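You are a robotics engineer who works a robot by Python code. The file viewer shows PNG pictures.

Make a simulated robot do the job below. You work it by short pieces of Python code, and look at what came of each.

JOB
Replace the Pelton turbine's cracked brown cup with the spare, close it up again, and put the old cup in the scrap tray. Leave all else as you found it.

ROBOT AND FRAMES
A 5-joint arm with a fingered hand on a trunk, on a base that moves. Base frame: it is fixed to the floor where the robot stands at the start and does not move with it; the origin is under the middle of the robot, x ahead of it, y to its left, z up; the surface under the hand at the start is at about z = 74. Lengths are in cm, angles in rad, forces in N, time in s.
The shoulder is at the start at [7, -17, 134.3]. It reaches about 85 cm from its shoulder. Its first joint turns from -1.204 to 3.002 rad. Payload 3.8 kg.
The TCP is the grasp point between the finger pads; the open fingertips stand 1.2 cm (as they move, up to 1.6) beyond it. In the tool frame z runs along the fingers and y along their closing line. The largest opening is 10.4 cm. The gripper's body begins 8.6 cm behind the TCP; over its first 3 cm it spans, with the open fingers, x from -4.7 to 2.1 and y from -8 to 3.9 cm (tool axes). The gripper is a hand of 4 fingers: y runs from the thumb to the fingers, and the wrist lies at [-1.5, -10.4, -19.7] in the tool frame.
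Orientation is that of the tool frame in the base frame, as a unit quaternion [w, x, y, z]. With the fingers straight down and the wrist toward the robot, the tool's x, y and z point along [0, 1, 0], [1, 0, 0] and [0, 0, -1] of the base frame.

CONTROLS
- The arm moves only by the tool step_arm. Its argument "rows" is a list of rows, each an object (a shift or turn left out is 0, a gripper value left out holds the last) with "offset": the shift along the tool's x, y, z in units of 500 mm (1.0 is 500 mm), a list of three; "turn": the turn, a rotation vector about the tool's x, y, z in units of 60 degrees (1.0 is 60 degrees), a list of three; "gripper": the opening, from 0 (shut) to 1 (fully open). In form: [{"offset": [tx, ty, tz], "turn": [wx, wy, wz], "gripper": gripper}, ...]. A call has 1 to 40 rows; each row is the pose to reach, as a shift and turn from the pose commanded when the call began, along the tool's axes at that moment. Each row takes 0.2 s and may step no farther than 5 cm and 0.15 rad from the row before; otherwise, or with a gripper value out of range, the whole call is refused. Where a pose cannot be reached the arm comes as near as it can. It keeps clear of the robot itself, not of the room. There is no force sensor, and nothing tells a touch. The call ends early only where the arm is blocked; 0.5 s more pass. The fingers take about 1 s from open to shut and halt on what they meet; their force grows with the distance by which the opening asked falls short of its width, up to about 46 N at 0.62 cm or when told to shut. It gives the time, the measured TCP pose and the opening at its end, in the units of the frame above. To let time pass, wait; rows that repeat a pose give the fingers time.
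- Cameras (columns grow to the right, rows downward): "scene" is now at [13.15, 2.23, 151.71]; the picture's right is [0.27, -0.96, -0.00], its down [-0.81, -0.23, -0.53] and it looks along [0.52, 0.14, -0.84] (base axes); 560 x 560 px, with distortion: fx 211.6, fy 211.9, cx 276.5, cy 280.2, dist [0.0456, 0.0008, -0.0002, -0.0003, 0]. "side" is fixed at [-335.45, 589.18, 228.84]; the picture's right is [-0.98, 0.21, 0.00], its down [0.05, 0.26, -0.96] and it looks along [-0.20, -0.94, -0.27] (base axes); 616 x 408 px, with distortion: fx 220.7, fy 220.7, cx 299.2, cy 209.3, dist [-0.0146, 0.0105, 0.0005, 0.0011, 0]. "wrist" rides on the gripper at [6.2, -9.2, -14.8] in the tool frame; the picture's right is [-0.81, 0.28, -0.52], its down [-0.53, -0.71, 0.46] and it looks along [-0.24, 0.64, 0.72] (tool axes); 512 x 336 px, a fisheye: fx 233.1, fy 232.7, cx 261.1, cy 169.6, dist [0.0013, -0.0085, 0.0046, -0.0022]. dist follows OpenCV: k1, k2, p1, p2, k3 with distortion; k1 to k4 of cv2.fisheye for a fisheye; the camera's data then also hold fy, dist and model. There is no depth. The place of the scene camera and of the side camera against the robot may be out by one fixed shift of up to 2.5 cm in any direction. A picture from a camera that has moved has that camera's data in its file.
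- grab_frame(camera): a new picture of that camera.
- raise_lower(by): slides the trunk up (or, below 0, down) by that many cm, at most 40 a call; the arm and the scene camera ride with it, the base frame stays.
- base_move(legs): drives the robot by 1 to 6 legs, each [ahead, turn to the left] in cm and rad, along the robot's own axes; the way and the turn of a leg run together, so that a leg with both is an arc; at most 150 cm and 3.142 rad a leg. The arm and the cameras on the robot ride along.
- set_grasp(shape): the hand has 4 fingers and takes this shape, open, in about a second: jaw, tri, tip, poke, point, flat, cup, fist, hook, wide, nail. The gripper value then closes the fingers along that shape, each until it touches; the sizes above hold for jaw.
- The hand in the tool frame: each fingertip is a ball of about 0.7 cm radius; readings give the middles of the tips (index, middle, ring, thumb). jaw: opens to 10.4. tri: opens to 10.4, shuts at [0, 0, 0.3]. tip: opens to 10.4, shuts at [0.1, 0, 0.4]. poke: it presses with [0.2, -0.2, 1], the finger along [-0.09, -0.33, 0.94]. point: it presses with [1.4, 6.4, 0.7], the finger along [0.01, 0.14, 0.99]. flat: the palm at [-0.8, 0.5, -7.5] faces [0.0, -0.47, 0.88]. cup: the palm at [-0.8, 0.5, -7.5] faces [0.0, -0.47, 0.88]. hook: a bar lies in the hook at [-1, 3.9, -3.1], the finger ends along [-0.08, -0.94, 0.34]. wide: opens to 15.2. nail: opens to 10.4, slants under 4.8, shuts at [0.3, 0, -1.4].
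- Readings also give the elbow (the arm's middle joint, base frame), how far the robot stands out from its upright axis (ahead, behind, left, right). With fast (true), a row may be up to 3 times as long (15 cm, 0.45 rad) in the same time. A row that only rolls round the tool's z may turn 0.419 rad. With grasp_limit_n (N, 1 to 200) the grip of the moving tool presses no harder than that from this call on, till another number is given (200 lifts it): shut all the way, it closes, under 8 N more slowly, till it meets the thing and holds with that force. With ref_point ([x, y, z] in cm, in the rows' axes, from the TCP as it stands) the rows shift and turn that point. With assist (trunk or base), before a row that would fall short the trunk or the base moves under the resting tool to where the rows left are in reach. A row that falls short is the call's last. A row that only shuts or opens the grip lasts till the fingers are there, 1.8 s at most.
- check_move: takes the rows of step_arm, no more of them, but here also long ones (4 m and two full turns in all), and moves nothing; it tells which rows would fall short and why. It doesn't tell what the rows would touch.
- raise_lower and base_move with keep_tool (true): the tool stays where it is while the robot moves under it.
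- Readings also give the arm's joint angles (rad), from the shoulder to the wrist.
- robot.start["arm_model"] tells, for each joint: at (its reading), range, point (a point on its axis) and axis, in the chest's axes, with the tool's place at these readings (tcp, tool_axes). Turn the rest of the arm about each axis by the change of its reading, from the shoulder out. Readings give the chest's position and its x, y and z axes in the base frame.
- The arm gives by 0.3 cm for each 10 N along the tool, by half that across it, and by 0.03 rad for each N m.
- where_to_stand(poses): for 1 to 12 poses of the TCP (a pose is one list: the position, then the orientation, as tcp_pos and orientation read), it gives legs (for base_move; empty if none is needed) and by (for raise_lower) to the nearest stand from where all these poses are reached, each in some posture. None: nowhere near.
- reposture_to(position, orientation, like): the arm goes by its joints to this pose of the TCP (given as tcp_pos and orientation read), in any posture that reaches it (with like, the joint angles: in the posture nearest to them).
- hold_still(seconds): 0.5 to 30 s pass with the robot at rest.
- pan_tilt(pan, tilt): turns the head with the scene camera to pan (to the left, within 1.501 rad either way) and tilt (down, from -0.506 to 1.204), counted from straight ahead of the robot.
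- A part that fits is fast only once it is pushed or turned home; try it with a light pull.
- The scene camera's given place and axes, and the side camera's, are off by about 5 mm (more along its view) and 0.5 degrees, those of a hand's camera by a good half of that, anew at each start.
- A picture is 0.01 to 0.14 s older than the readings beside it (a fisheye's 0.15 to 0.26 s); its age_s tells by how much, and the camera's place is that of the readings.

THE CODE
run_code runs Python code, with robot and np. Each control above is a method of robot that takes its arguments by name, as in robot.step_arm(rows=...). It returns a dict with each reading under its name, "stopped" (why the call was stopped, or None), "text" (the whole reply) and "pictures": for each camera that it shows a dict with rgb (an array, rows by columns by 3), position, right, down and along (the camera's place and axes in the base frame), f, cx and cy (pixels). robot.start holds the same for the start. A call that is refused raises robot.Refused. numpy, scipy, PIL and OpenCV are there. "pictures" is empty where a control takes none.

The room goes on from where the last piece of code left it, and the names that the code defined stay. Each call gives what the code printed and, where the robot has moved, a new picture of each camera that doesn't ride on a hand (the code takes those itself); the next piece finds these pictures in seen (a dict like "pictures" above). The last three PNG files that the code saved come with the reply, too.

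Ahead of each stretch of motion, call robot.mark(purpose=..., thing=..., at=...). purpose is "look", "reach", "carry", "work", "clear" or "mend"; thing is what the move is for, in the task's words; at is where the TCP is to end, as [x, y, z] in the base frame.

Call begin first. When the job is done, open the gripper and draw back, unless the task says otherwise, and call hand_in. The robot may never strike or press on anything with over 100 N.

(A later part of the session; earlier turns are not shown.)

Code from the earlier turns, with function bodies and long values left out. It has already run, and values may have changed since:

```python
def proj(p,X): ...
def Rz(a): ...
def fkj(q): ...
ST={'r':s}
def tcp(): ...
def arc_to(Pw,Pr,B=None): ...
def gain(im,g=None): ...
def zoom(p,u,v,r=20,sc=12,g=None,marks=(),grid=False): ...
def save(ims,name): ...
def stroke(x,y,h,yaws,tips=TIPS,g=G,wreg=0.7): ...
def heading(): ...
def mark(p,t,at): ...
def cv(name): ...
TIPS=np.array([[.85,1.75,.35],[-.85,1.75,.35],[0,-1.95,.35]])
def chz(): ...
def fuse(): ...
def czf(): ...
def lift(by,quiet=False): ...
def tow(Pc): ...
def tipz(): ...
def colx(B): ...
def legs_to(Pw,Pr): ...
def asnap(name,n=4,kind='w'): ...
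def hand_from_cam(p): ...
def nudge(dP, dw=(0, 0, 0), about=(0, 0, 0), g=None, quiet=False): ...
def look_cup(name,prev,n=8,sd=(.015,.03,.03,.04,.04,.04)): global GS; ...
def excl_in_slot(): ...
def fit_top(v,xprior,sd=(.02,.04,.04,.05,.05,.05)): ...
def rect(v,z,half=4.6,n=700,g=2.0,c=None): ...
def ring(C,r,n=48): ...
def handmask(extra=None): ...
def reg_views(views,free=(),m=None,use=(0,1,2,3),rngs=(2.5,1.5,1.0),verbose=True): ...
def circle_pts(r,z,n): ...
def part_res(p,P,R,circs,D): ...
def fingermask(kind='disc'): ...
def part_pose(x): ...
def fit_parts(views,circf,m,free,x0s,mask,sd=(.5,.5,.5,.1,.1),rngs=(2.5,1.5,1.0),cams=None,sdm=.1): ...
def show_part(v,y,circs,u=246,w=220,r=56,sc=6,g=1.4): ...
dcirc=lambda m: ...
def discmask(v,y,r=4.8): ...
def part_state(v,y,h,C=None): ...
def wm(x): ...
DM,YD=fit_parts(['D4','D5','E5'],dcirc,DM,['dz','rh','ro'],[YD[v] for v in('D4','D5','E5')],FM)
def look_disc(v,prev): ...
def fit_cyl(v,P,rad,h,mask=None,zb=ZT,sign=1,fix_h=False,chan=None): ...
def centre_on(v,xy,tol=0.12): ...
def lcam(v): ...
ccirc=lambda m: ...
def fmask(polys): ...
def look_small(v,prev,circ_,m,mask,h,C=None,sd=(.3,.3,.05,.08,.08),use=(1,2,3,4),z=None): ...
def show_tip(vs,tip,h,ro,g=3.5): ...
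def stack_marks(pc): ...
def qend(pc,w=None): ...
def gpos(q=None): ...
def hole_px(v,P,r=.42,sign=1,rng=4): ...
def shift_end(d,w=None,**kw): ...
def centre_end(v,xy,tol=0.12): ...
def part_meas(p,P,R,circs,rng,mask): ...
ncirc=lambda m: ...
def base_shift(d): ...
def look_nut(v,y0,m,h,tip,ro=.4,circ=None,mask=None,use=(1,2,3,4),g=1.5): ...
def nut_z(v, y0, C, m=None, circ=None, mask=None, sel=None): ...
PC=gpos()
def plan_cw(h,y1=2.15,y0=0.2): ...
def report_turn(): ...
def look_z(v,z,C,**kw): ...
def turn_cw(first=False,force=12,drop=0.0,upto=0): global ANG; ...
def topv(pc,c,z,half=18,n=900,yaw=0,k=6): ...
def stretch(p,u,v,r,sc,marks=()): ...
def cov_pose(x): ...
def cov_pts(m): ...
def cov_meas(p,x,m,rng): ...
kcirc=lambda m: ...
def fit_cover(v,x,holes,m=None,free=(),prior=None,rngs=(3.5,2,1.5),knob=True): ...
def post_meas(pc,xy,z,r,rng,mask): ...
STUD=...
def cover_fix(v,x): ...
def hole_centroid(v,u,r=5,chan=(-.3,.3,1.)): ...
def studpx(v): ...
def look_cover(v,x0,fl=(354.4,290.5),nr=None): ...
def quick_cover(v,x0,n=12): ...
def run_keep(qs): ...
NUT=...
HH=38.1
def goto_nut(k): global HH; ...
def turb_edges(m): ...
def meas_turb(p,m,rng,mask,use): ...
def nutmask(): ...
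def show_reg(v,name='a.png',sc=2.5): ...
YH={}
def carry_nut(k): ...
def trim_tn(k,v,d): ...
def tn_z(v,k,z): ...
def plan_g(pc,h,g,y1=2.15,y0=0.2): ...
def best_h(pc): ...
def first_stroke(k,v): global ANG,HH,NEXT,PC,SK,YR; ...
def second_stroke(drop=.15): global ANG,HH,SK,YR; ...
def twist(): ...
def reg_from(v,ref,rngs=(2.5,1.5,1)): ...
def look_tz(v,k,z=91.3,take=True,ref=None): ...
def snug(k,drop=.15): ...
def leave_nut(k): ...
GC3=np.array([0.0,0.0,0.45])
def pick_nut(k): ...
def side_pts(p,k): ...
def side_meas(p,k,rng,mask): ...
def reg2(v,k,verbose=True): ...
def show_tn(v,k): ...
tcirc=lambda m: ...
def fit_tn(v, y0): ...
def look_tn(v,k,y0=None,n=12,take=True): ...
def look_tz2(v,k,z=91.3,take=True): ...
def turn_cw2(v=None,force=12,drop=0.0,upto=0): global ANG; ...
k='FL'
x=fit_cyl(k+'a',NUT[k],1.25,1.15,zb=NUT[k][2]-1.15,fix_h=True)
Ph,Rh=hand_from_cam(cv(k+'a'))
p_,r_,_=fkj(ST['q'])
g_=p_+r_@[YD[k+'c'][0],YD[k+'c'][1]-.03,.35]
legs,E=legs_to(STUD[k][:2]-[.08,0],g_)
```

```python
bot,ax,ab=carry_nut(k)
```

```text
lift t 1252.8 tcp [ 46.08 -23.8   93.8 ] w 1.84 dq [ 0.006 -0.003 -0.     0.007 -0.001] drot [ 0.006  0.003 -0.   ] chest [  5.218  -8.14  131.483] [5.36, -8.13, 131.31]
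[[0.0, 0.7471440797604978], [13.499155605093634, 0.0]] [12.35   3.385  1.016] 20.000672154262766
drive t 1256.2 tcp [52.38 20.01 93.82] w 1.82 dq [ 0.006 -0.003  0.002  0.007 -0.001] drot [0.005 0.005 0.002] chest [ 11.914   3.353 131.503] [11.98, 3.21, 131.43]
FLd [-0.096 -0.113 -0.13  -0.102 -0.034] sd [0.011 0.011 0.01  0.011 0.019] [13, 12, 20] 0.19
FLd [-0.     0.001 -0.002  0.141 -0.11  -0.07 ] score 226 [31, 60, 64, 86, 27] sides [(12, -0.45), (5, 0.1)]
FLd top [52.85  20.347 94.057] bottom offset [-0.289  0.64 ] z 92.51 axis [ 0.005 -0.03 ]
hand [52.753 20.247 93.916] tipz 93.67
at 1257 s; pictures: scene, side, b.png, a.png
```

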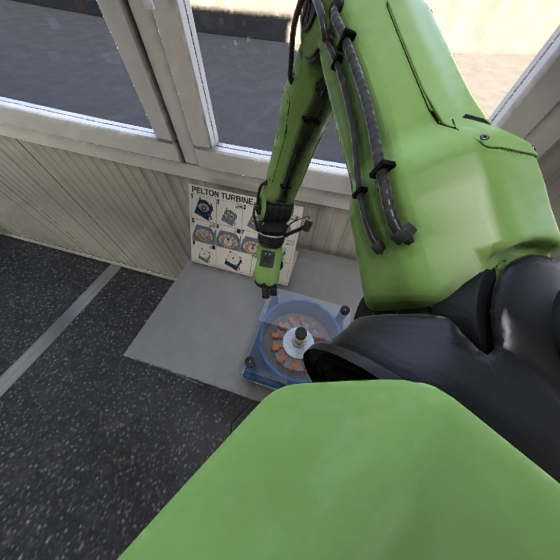

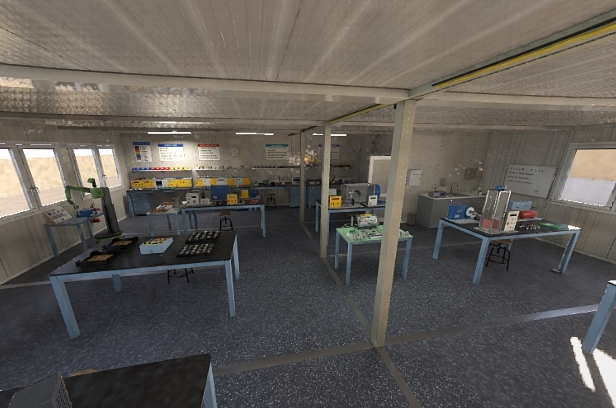

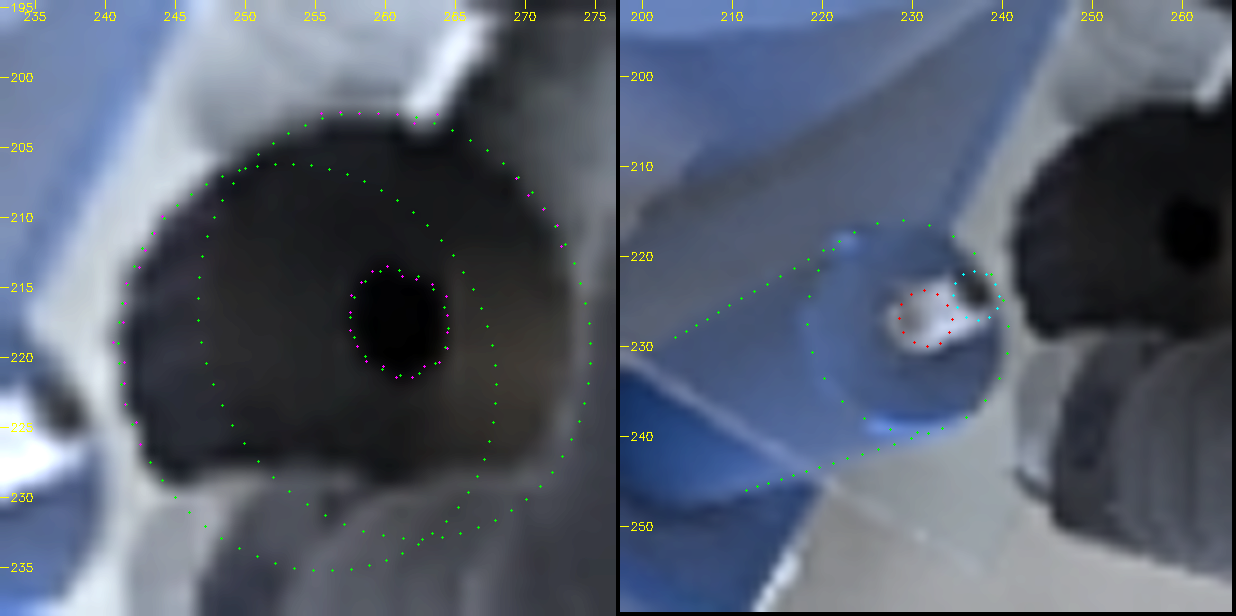

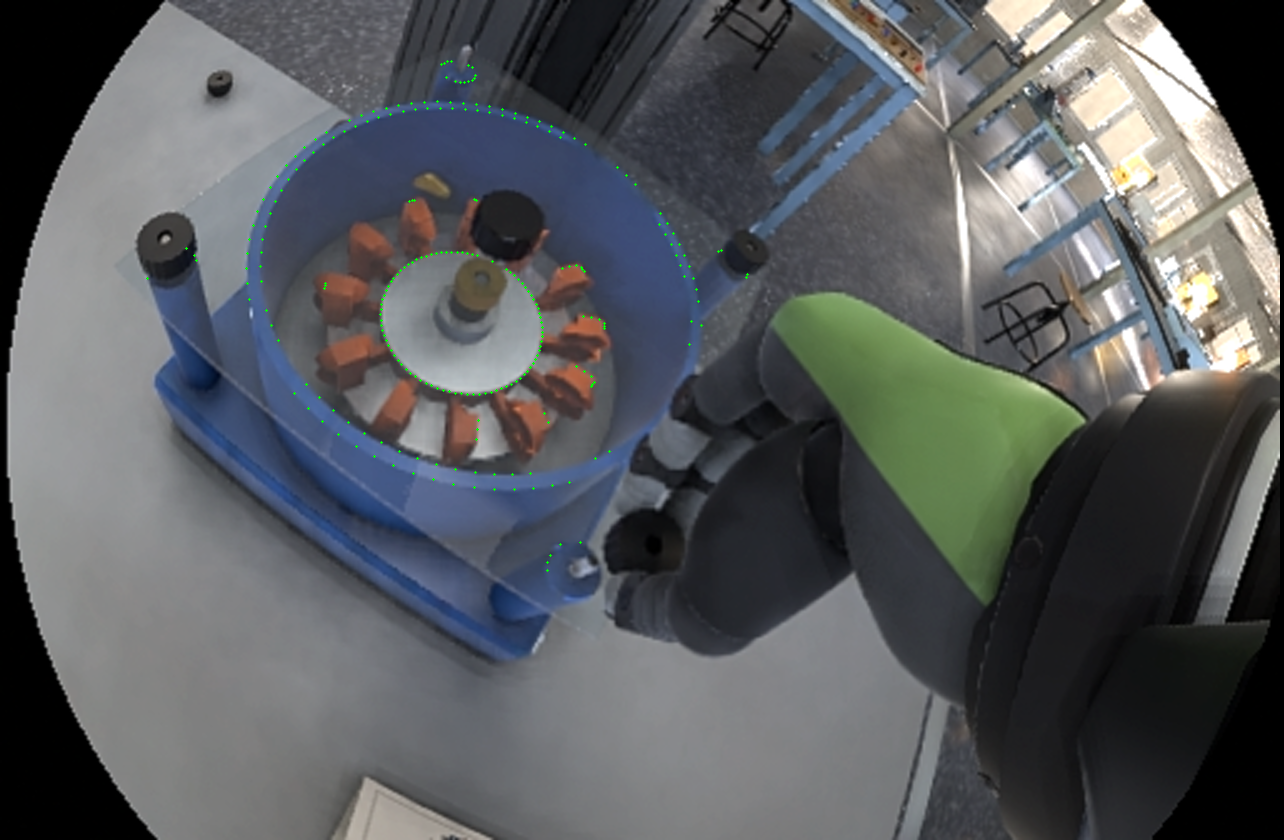

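```python
pc=cv('FLd');S_=STUD[k]
save([zoom(pc,233,225,10,30,g=1.3,marks=[(proj(pc,ring(S_,.25,16)),(0,255,255)),(proj(pc,ring(S_-[0,0,1.33],.25,16)),(255,0,0)),(proj(pc,ring(S_-[0,0,1.73],.25,16)),(255,255,0))]),
      zoom(cv('NLe'),240,227,10,30,g=1.3,marks=[(proj(cv('NLe'),ring(STUD['NL'],.25,16)),(0,255,255)),(proj(cv('NLe'),ring(STUD['NL']-[0,0,1.33],.25,16)),(255,0,0)),(proj(cv('NLe'),ring(STUD['NL']-[0,0,1.73],.25,16)),(255,255,0))])],'a.png')
for d in([.29,-.64],[.2,-.64]):
    q1,dz=nudge(d,about=ab);p_,r_,_=fkj(q1);print(q1,p_,r_[:2,2])
    P,R=part_pose(YD['FLd']);a=P-R[:,2]*(0.47-P[2]);g=np.array([a[0]-.02,a[1]-.03,.35]);PC_=p_+r_@g
    o=stroke(PC_[0],PC_[1],-PC_[2],np.linspace(.2,2.15,32),TIPS,g);print(PC_,q1-o[-1][0],np.round([np.abs(k_[1]).max() for k_ in o],2),best_h(PC_)[:3])
for dv in ([.1,0,0],[0,.1,0]): print(proj(pc,S_+dv)[0]-proj(pc,S_)[0])
```

```text
nudge dz -1.11
[-1.131  2.54   1.896  0.535  0.498] [ 34.837 -26.533 -38.792] [ 0.051 -0.09 ]
[ 35.013 -26.558 -39.132] [ 0.006 -0.018  0.015 -0.024 -0.024] [0.7  0.77 0.82 0.86 0.87 0.65 1.06 0.85 1.06 0.91 1.02 1.   1.   1.06 1.   1.11 0.98 1.16 0.94 1.19 0.85 1.   0.81 0.87 1.03 0.56 0.51 0.47 0.42 0.37 0.32
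 0.26] (np.float64(0.20743671820397935), np.float64(37.830000000000005), 2.15)
nudge dz -1.06
[-1.13   2.541  1.899  0.533  0.5  ] [ 34.79  -26.456 -38.746] [ 0.051 -0.09 ]
[ 34.967 -26.481 -39.087] [ 0.005 -0.016  0.013 -0.022 -0.021] [0.54 0.73 0.84 0.83 0.9  0.64 1.04 0.83 1.05 0.88 1.01 0.97 0.98 1.03 0.98 1.09 0.97 1.14 0.93 1.18 0.84 1.24 0.74 0.97 1.03 0.56 0.51 0.46 0.42 0.37 0.32
 0.26] (np.float64(0.2102944113384737), np.float64(37.830000000000005), 2.15)
[-0.445  0.937]
[0.923 0.557]
at 1257 s; pictures: a.png
```

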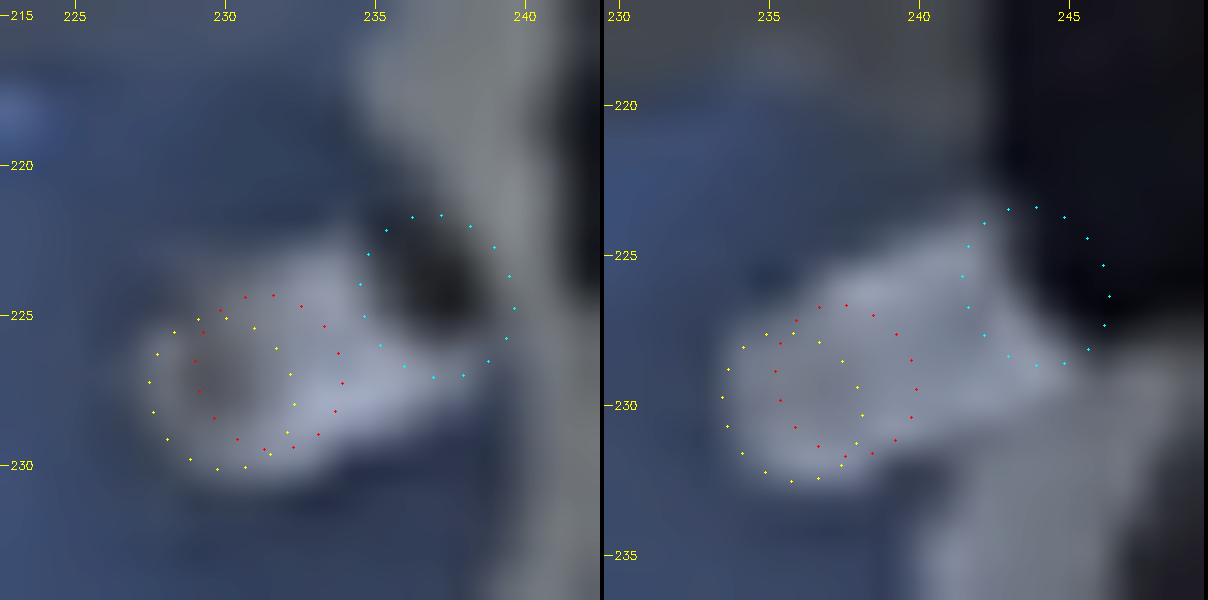

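```python
def preview(q1,v):
    p_,r_,_=fkj(q1);P,R=part_pose(YD[v]);a=P-R[:,2]*(0.47-P[2]);g=np.array([a[0]-.02,a[1]-.03,.35]);PC_=p_+r_@g
    o=stroke(PC_[0],PC_[1],-PC_[2],np.linspace(.2,2.15,32),TIPS,g);d=np.array([np.abs(k_[1]).max() for k_ in o]);SK_=[k_[0] for k_ in o];jm=np.r_[np.abs(np.diff(SK_,axis=0)).max(1),0]
    bad=np.nonzero((d>.24)|(jm>.13))[0]
    print('PC',PC_,'dq',q1-o[-1][0],'upto',0 if len(bad)==0 else bad.max()+1,'dmax %.2f'%d.max(),'best',np.round(best_h(PC_)[:3],2),'nut axis',(Rz(heading())@r_@R[:,2])[:2])
preview(ST['q'],'FLd')
d=np.array([.29,-.64])
pc_=gpos()[:2]+Rz(-heading())[:2,:2]@d;q1=qend(pc_,None);preview(q1,'FLd');print(q1,ST['q'])
for f in(.5,):
    pc_=gpos()[:2]+Rz(-heading())[:2,:2]@d*f;q1=qend(pc_,None);preview(q1,'FLd')
g_=gpos();print(arc_to(tow(g_)[:2]+d,g_,fuse()))
```

```text
PC [ 35.41  -25.978 -38.024] dq [-0.002  0.005 -0.    -0.003  0.004] upto 32 dmax 0.94 best [ 0.34 37.2   2.1 ] nut axis [-0.001 -0.027]
PC [ 35.013 -26.559 -38.06 ] dq [-0.001  0.001  0.001 -0.003  0.   ] upto 16 dmax 0.57 best [ 0.21 37.83  2.15] nut axis [ 0.051 -0.04 ]
[-1.108  2.507  1.877  0.612  0.48 ] [-1.1    2.555  1.911  0.546  0.521]
PC [ 35.211 -26.269 -38.042] dq [-0.001  0.002  0.001 -0.004  0.002] upto 30 dmax 0.73 best [ 0.22 37.48  2.15] nut axis [ 0.026 -0.038]
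(array([ 0.038, -0.017]), array([12.   ,  3.385,  1.009]))
at 1257 s; pictures: none, as the robot has not moved
```

```python
YH[k]=np.r_[YD['FLd'][:2],YH[k][2:4],-.02]
pc_=gpos()[:2]+Rz(-heading())[:2,:2]@np.array([.32,-.64]);q1=qend(pc_,None);run_keep([0.5*(ST['q']+q1),q1,q1]);bot,ax,ab=look_tn('FLe',k);preview(ST['q'],'FLe')
```

```text
t 1257.5 tcp [52.94 19.64 93.72] w 1.88 dq [ 0.007 -0.003  0.004  0.004 -0.002] drot [0.003 0.006 0.001] chest [ 12.137   3.624 131.436] [12.15, 3.56, 131.38]
FLe [-0.09  -0.095 -0.131 -0.1   -0.03 ] sd [0.009 0.011 0.01  0.011 0.014] [13, 11, 20] 0.18
FLe [ 0.002 -0.005  0.001 -0.13  -0.14   0.052] score 242 [34, 61, 66, 84, 44] sides [(9, -0.35), (4, 0.02)]
FLe top [53.103 19.672 94.108] bottom offset [-0.108 -0.017] z 92.56 axis [ 0.052 -0.042]
hand [53.018 19.581 93.971] tipz 93.64
PC [ 35.013 -26.575 -38.062] dq [-0.001  0.001  0.001 -0.003  0.   ] upto 16 dmax 0.54 best [ 0.22 37.9   2.15] nut axis [ 0.05  -0.036]
at 1258 s; pictures: scene, side, b.png
```

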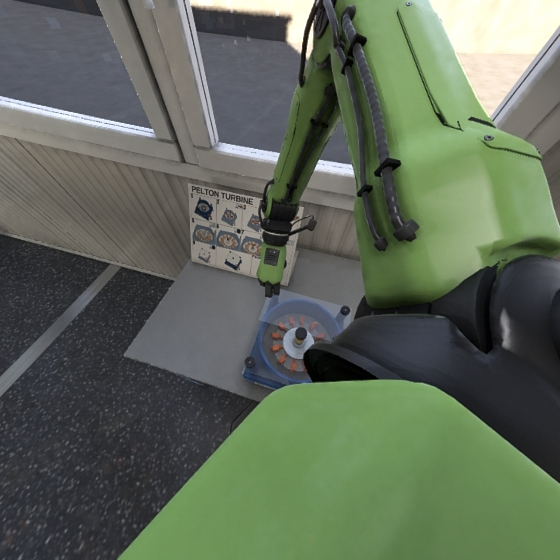

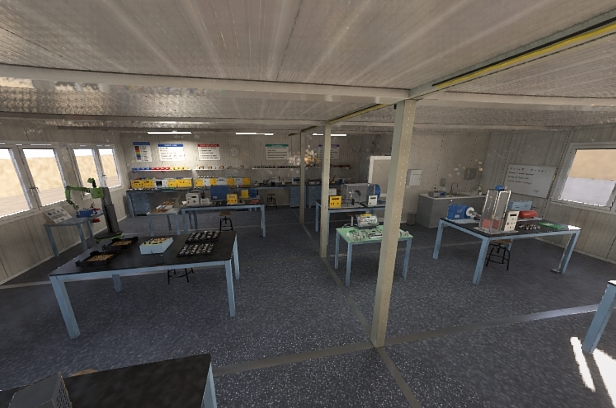

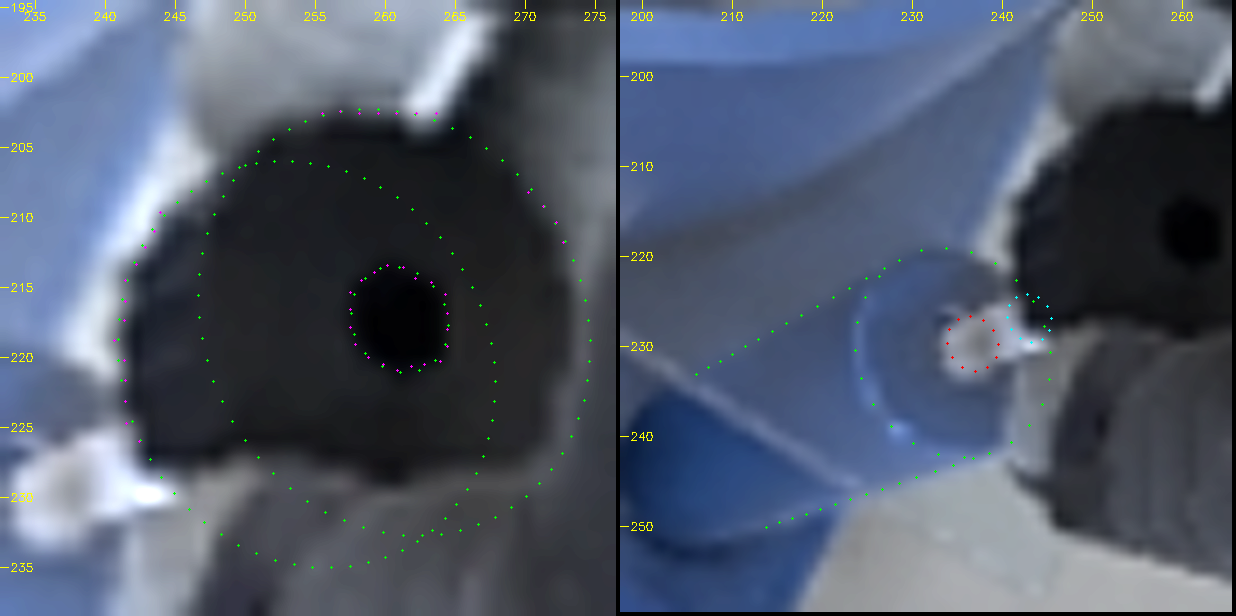

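```python
pc_=gpos()[:2]+Rz(-heading())[:2,:2]@np.array([.115,.02]);q1=qend(pc_,None);run_keep([q1,q1]);bot,ax,ab=look_tn('FLf',k)
lift(91.12-bot[2]);bot,ax,ab=look_tn('FLg',k);preview(ST['q'],'FLg');show_tip(['FLf','FLg'],STUD[k],1.55,.31,2.5)
```

```text
t 1258.0 tcp [52.93 19.63 93.8 ] w 1.88 dq [ 0.006 -0.005  0.004  0.003 -0.002] drot [0.004 0.005 0.001] chest [ 12.012   3.593 131.517] [12.14, 3.56, 131.37]
FLf [-0.094 -0.094 -0.131 -0.105 -0.029] sd [0.01  0.011 0.01  0.011 0.013] [13, 12, 20] 0.2
FLf [-0.    -0.003 -0.002  0.045 -0.083 -0.001] score 233 [34, 57, 67, 83, 33] sides [(10, -0.36), (3, -0.22)]
FLf top [53.204 19.656 94.038] bottom offset [-0.019 -0.037] z 92.49 axis [ 0.059 -0.039]
hand [53.119 19.561 93.901] tipz 93.64
lift t 1258.9 tcp [52.97 19.66 92.42] w 1.88 dq [ 0.008 -0.003  0.004  0.003 -0.   ] drot [0.004 0.003 0.003] chest [ 12.052   3.622 130.137] [12.24, 3.5, 129.88]
FLg [-0.092 -0.098 -0.131 -0.103 -0.032] sd [0.01  0.011 0.01  0.011 0.016] [13, 11, 20] 0.2
FLg [ 0.003 -0.001 -0.     0.074 -0.063  0.014] score 224 [33, 59, 67, 82, 32] sides [(7, -0.69), (3, 0.05)]
FLg top [53.282 19.737 92.659] bottom offset [0.063 0.05 ] z 91.11 axis [ 0.056 -0.043]
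hand [53.193 19.644 92.523] tipz 92.22
PC [ 35.092 -26.663 -38.062] dq [-0.001  0.001  0.001 -0.003  0.   ] upto 15 dmax 0.54 best [ 0.22 37.9   2.15] nut axis [ 0.054 -0.036]
FLf tip [243.969 225.96 ] hole bottom [252.632 221.349] top [261.128 217.345] along -1.62 cm, across 0.04 cm
FLg tip [250.812 221.29 ] hole bottom [252.633 221.429] top [261.092 217.377] along -0.26 cm, across -0.08 cm
at 1259 s; pictures: scene, side, b.png, c.png
```

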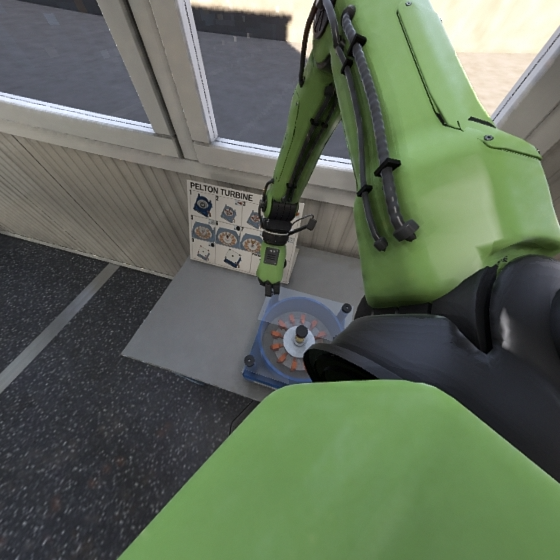

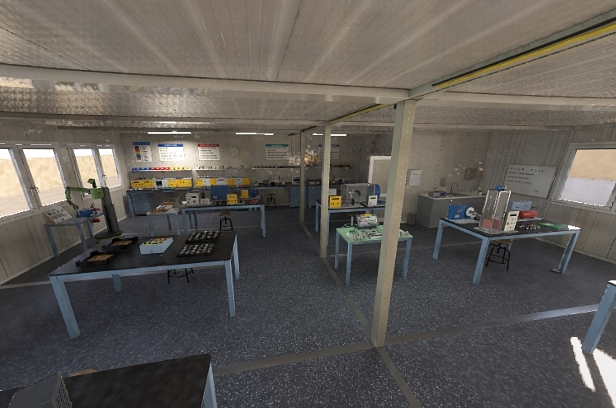

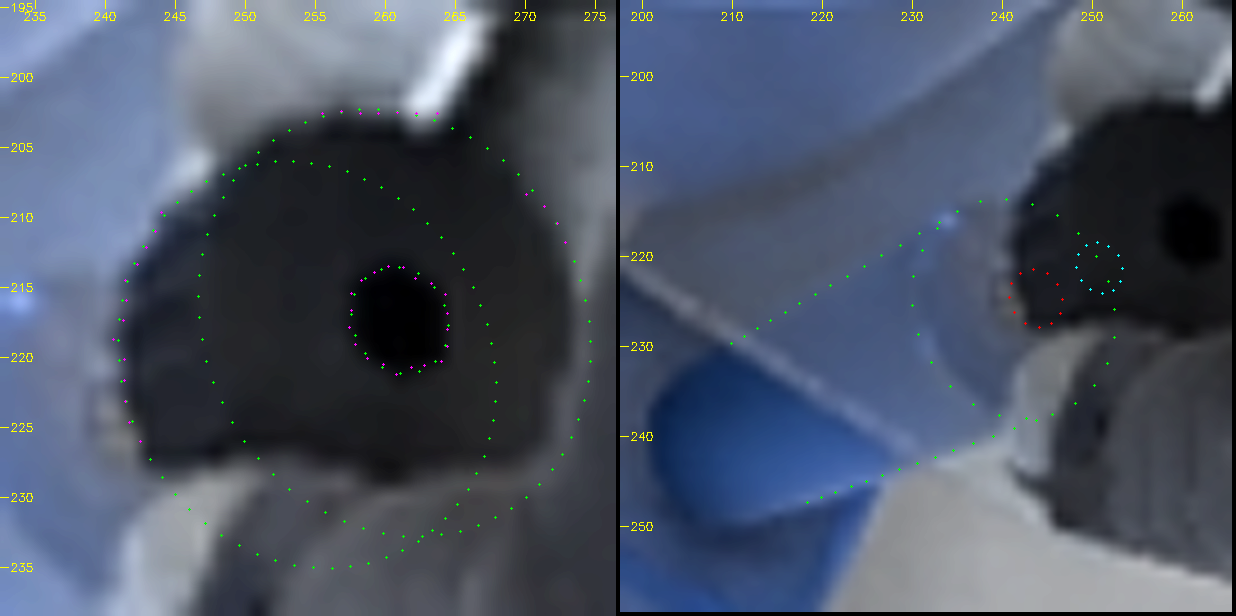

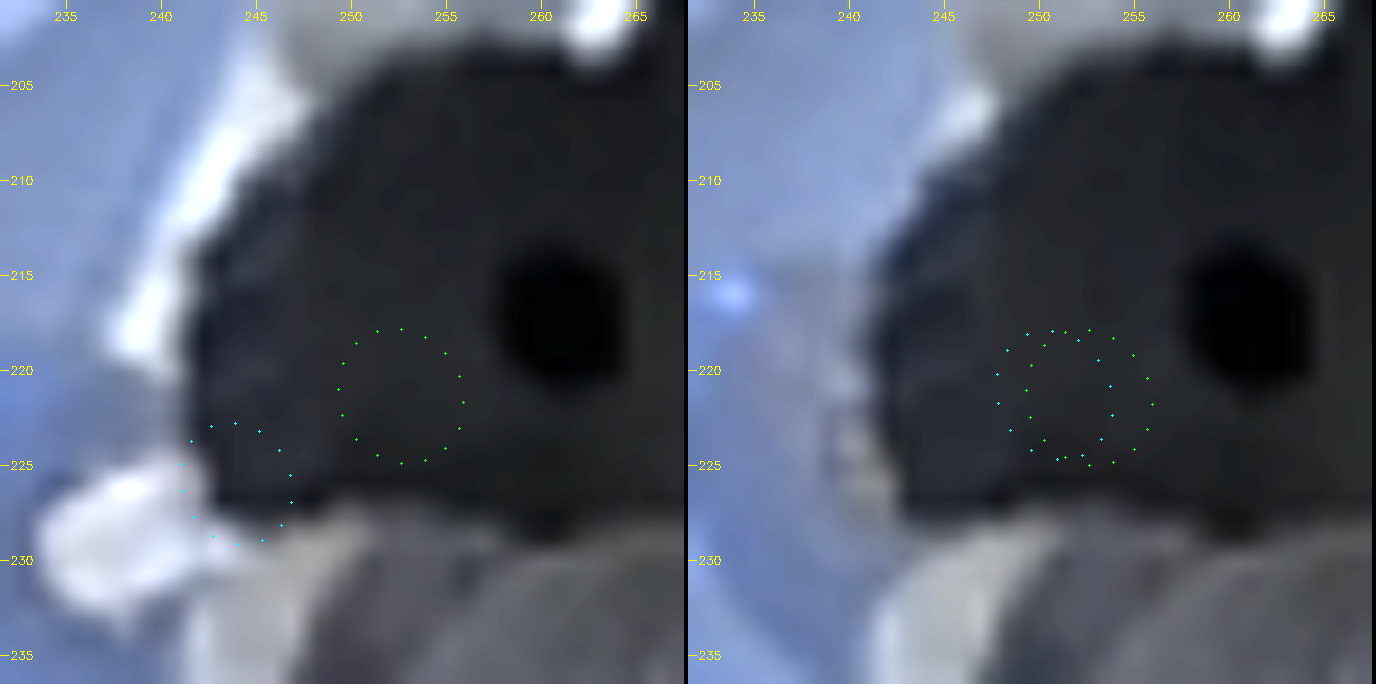

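```python
mark('work','thumb nut',[STUD[k][0],STUD[k][1],91.2])
lift(90.45-bot[2]);bot,ax,ab=look_tn('FLh',k)
```

```text
lift t 1259.6 tcp [52.93 19.53 91.8 ] w 1.88 dq [ 0.004 -0.003  0.003  0.003 -0.002] drot [0.004 0.003 0.002] chest [ 12.016   3.484 129.517] [12.19, 3.5, 129.43]
FLh [-0.079 -0.082 -0.131 -0.102 -0.057] sd [0.01  0.01  0.01  0.011 0.018] [12, 11, 20] 0.16
FLh [ 0.002 -0.002 -0.002 -0.049 -0.206  0.181] score 218 [35, 48, 65, 82, 33] sides [(6, -0.61), (5, -0.03)]
FLh top [53.234 19.638 92.161] bottom offset [ 0.019 -0.011] z 90.62 axis [ 0.054 -0.067]
hand [53.161 19.558 92.025] tipz 91.62
at 1260 s; pictures: scene, side, b.png
```

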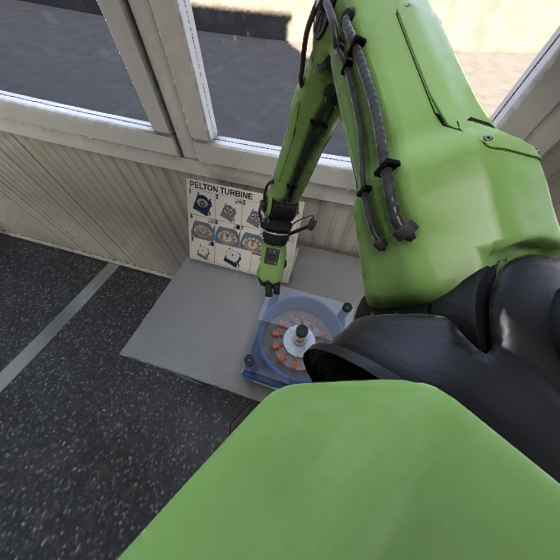

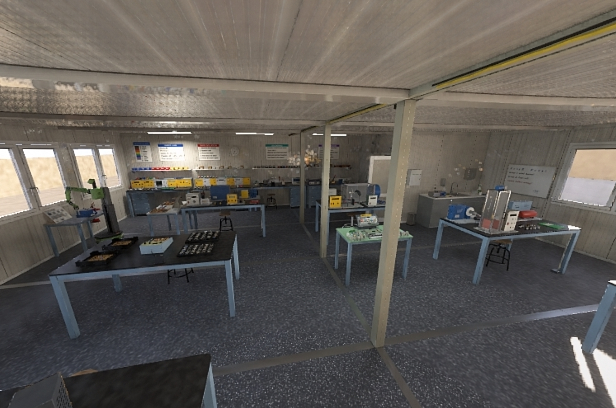

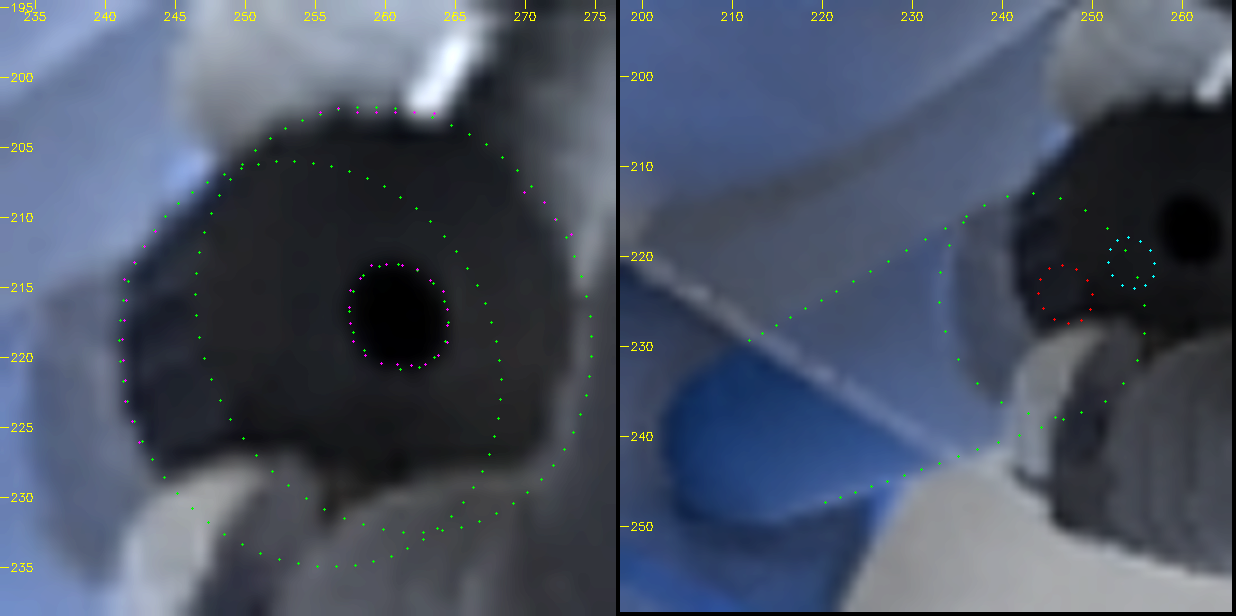

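```python
lift(-0.78);bot,ax,ab=look_tn('FLi',k);preview(ST['q'],'FLh')
```

```text
lift t 1260.3 tcp [52.94 19.7  91.23] w 1.82 dq [ 0.006 -0.001  0.006  0.    -0.002] drot [0.003 0.001 0.004] chest [ 12.028   3.647 128.947] [12.22, 3.55, 128.68]
FLi [-0.119 -0.042 -0.132 -0.09  -0.013] sd [0.01  0.013 0.01  0.021 0.012] [14, 10, 18] 0.2
FLi [ 0.    -0.001 -0.001 -0.034 -0.086 -0.012] score 223 [38, 56, 66, 80, 31] sides [(5, -0.64), (2, -0.17)]
FLi top [53.13  19.785 91.405] bottom offset [-0.065  0.067] z 89.86 axis [ 0.041 -0.023]
hand [53.098 19.667 91.27 ] tipz 90.89
PC [ 35.086 -26.649 -38.063] dq [-0.001  0.001  0.001 -0.003  0.   ] upto 15 dmax 0.52 best [ 0.22 37.9   2.15] nut axis [ 0.053 -0.061]
at 1260 s; pictures: scene, side, b.png
```

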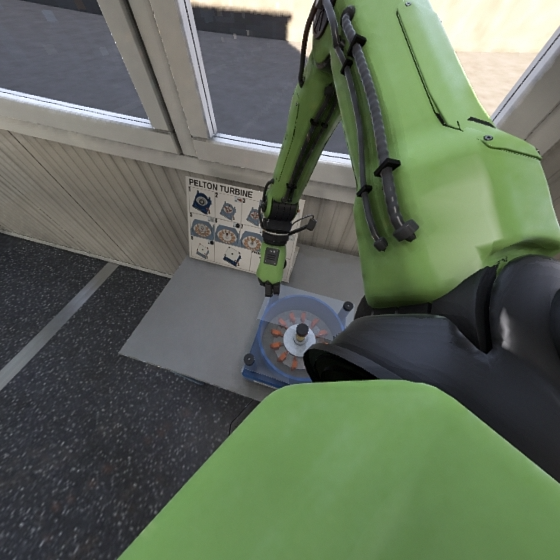

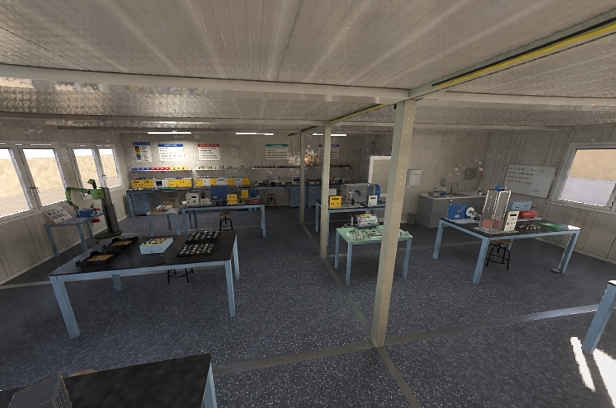

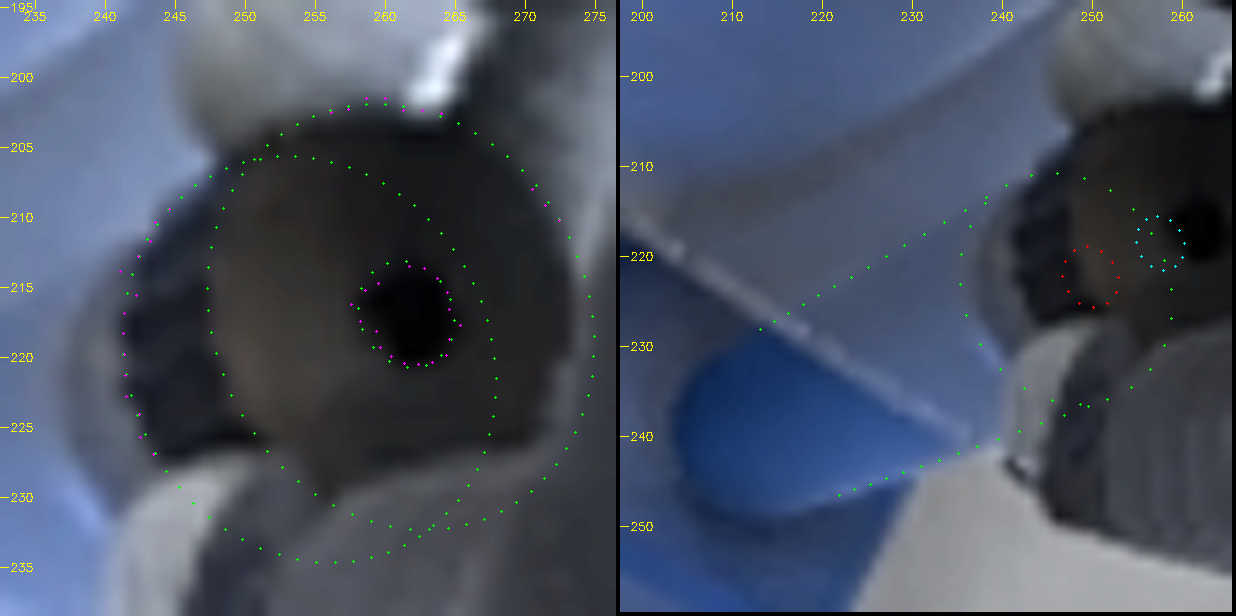

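```python
first_stroke(k,'FLi');look_tz2('FL1',k,91.35);second_stroke();look_tz2('FL2',k,91.35)
save([zoom(cv(v),258,217,22,14,g=2.5) for v in('FL1','FL2')],'a.png')
```

```text
g [-0.146 -0.019  0.35 ] PC [ 35.079 -26.614 -38.065] upto 13 next (np.float64(0.2098266854025539), np.float64(37.830000000000005), 2.15) [-0.001  0.001  0.001 -0.002  0.   ]
turned 1.1 dev [0.056 0.182 0.096] drot [0.002 0.01  0.005] w 1.85 [[0.82, 1.44], [-0.97, 1.47], [0.01, -1.8]] twist -0.03
FL1 nut top 91.381 hand [53.032 19.755 91.059] 232 ANG 1.1
turned 3.1 dev [0.107 0.246 0.136] drot [ 0.001  0.006 -0.001] w 1.1 [[0.9, 0.91], [-0.82, 1.11], [0.05, -1.53]] twist -0.00
FL2 nut top 91.356 hand [53.263 19.714 90.806] 143 ANG 3.1
at 1272 s; pictures: scene, side, a.png
```

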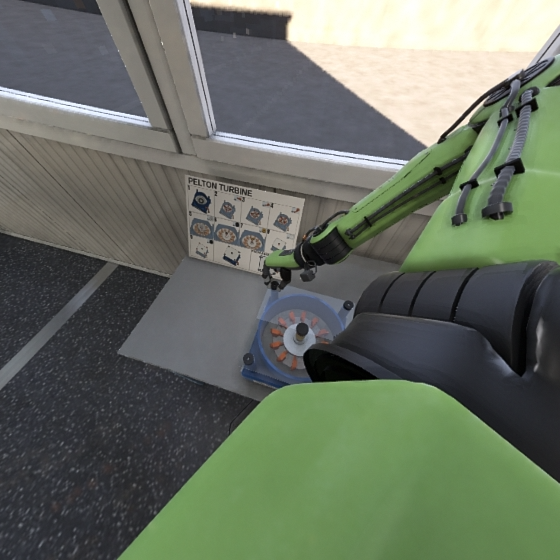

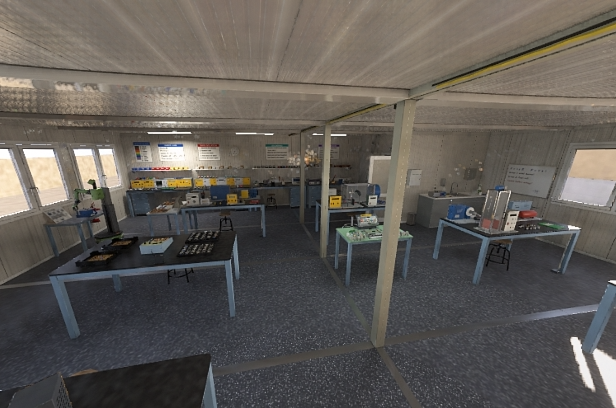

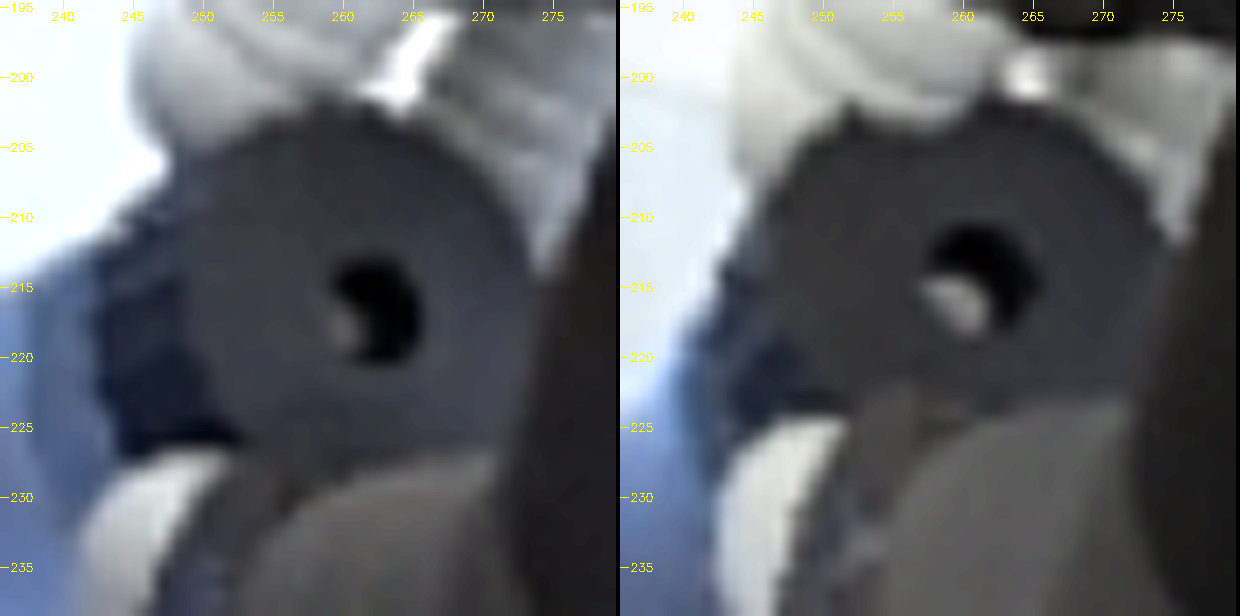

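```python
for i in range(3):
    turn_cw2('FL%d'%(3+i))
    if twist()>.08: break
look_tz2('FL6',k,91.25)
save([zoom(cv(v),258,217,22,9,g=2.5) for v in('FL3','FL5','FL6')],'a.png')
```

```text
FL3 nut top 91.696 hand [53.052 19.718 91.324] 88 ANG 3.1
turned 5.0 dev [-0.181  0.258  0.116] drot [ 0.007  0.007 -0.002] w 1.13 [[0.94, 0.95], [-0.9, 0.96], [-0.13, -1.63]] twist 0.06
FL4 nut top 91.301 hand [53.176 19.787 91.074] 285 ANG 5.0
turned 7.0 dev [-0.084  0.202  0.106] drot [0.003 0.005 0.001] w 1.17 [[0.91, 1.07], [-0.97, 1.08], [0.06, -1.5]] twist -0.03
FL5 nut top 91.283 hand [53.141 19.752 91.088] 270 ANG 7.0
turned 8.9 dev [0.016 0.158 0.016] drot [ 0.006  0.005 -0.002] w 1.43 [[0.81, 0.99], [-1.03, 1.02], [-0.01, -1.5]] twist -0.04
FL6 nut top 90.750 hand [53.223 19.686 90.9  ] 143 ANG 8.9
at 1298 s; pictures: scene, side, a.png
```

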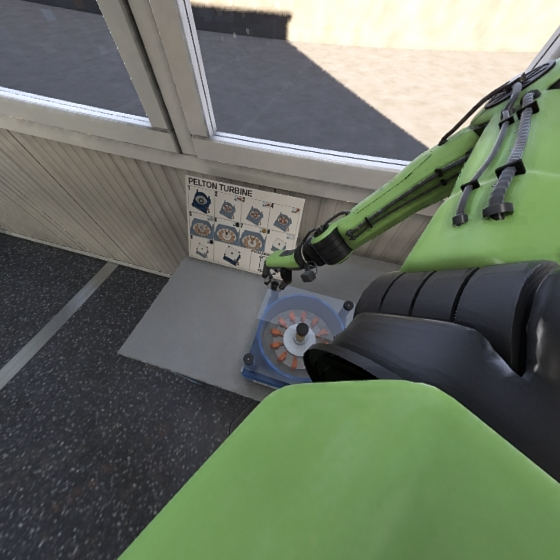

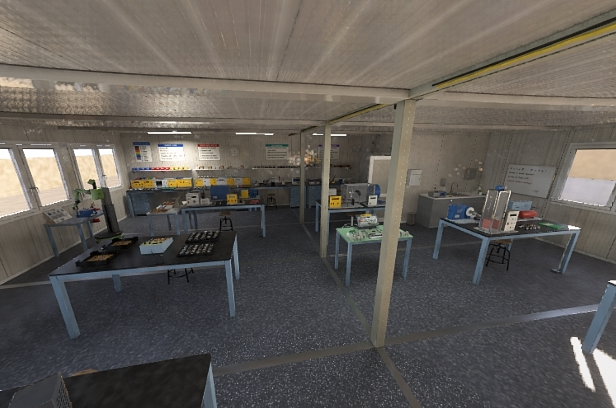

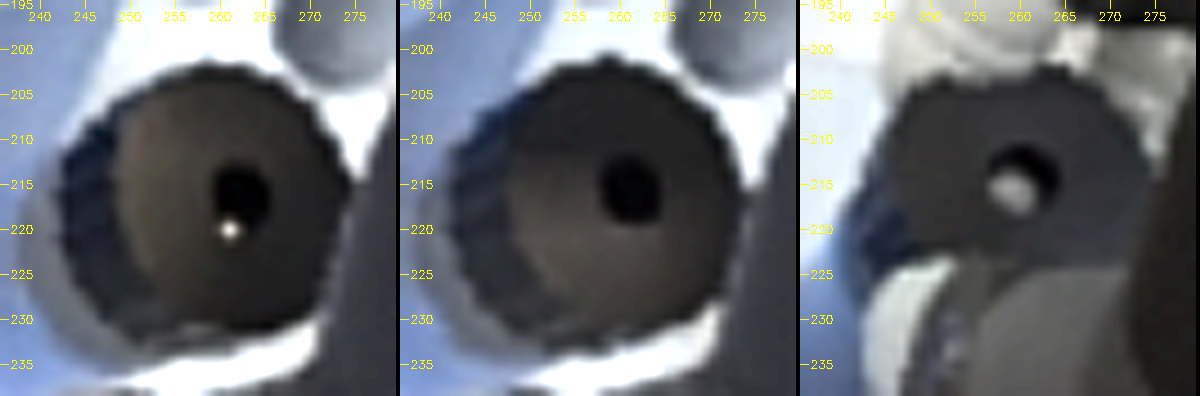

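```python
print(ST['r']['fingertips'])
for i in range(4):
    turn_cw2('FL%d'%(7+i))
    if twist()>.09: break
asnap('FL11',8)
save([zoom(cv(v),258,217,22,9,g=2.5) for v in('FL2','FL6','FL11')],'a.png')
```

```text
[[0.81, 0.99, 0.38], [-1.03, 1.02, 0.35], [-2.6, -0.39, -6.63], [-0.01, -1.5, 0.18]]
FL7 nut top 91.237 hand [53.244 19.75  91.09 ] 273 ANG 8.9
turned 10.9 dev [ 0.416  0.149 -0.014] drot [ 0.001  0.002 -0.005] w 0.47 [[1.01, 1.04], [-1.02, 0.26], [-0.75, -1.05]] twist 0.41
at 1307 s; pictures: scene, side, a.png
```

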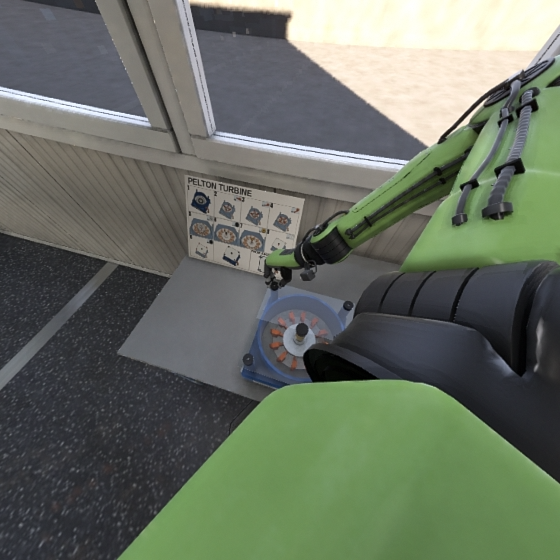

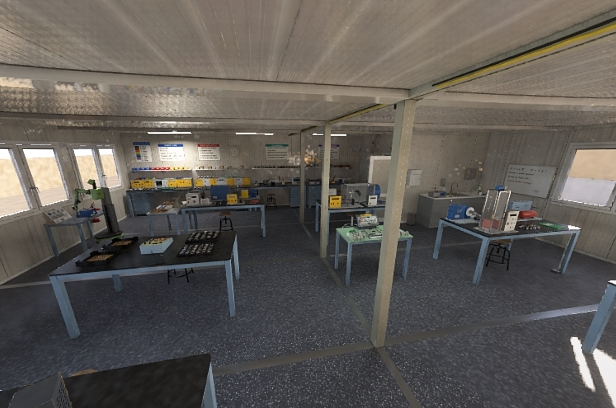

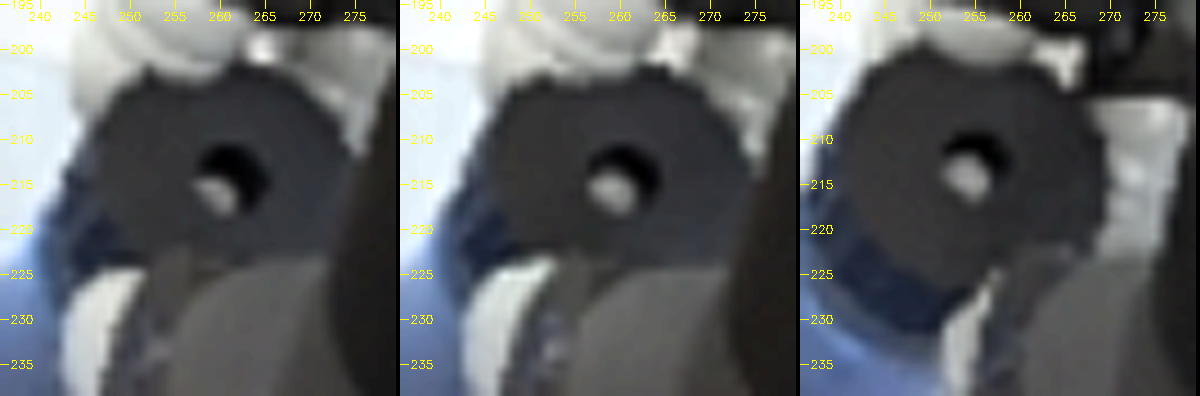

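```python
print(ST['r']['fingertips'],tipz(),tcp(),ST['cz'],chz(),HH,PC)
look_tz2('FL11',k,91.2,take=False)
Ph,Rh=hand_from_cam(cv('FL11'))
T_=np.array(ST['r']['fingertips'])[[0,1,3]];print(Ph+T_@Rh.T-np.r_[STUD[k][:2],0])
for v in('FL2','FL6','FL4','FL5','FL7','NL4','NL7','NL9','NL11'):
    Ph,Rh=hand_from_cam(cv(v));kk=v[:2];print(v,'stud in tool',Rh.T@(np.r_[STUD[kk][:2],90.6]-Ph),'tips z',(Ph+TIPS@Rh.T)[:,2])
pc=cv('FL11');save([zoom(pc,256,215,40,10,g=1.6),gain(pc['rgb'],1.3)],'a.png')
print(TIPS)
```

```text
[[1.01, 1.04, 0.61], [-1.02, 0.26, 0.02], [-2.54, -0.4, -6.63], [-0.75, -1.05, 0.11]] 90.84389535361474 [53.58 19.83 90.83] 128.31343750862712 128.18 37.830000000000005 [ 35.079 -26.614 -38.065]
FL11 nut top 91.229 hand [53.644 19.633 90.865] 143 ANG 10.9
[[-0.172  1.243 90.484]
 [ 1.534 -0.222 90.63 ]
 [ 0.813 -1.352 90.597]]
FL2 stud in tool [ 0.091 -0.003  0.231] tips z [90.648 90.287 90.46 ]
FL6 stud in tool [0.041 0.031 0.316] tips z [90.749 90.379 90.552]
FL4 stud in tool [0.037 0.065 0.471] tips z [90.643 90.664 90.803]
FL5 stud in tool [0.005 0.032 0.487] tips z [90.649 90.673 90.825]
FL7 stud in tool [0.005 0.135 0.485] tips z [90.644 90.679 90.829]
NL4 stud in tool [ 0.039 -0.004  0.422] tips z [90.579 90.605 90.762]
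NL7 stud in tool [ 0.12  -0.05   0.435] tips z [90.592 90.618 90.772]
NL9 stud in tool [0.094 0.022 0.361] tips z [90.516 90.556 90.703]
NL11 stud in tool [-0.012  0.079  0.515] tips z [90.685 90.715 90.843]
[[ 0.85  1.75  0.35]
 [-0.85  1.75  0.35]
 [ 0.   -1.95  0.35]]
at 1307 s; pictures: a.png
```

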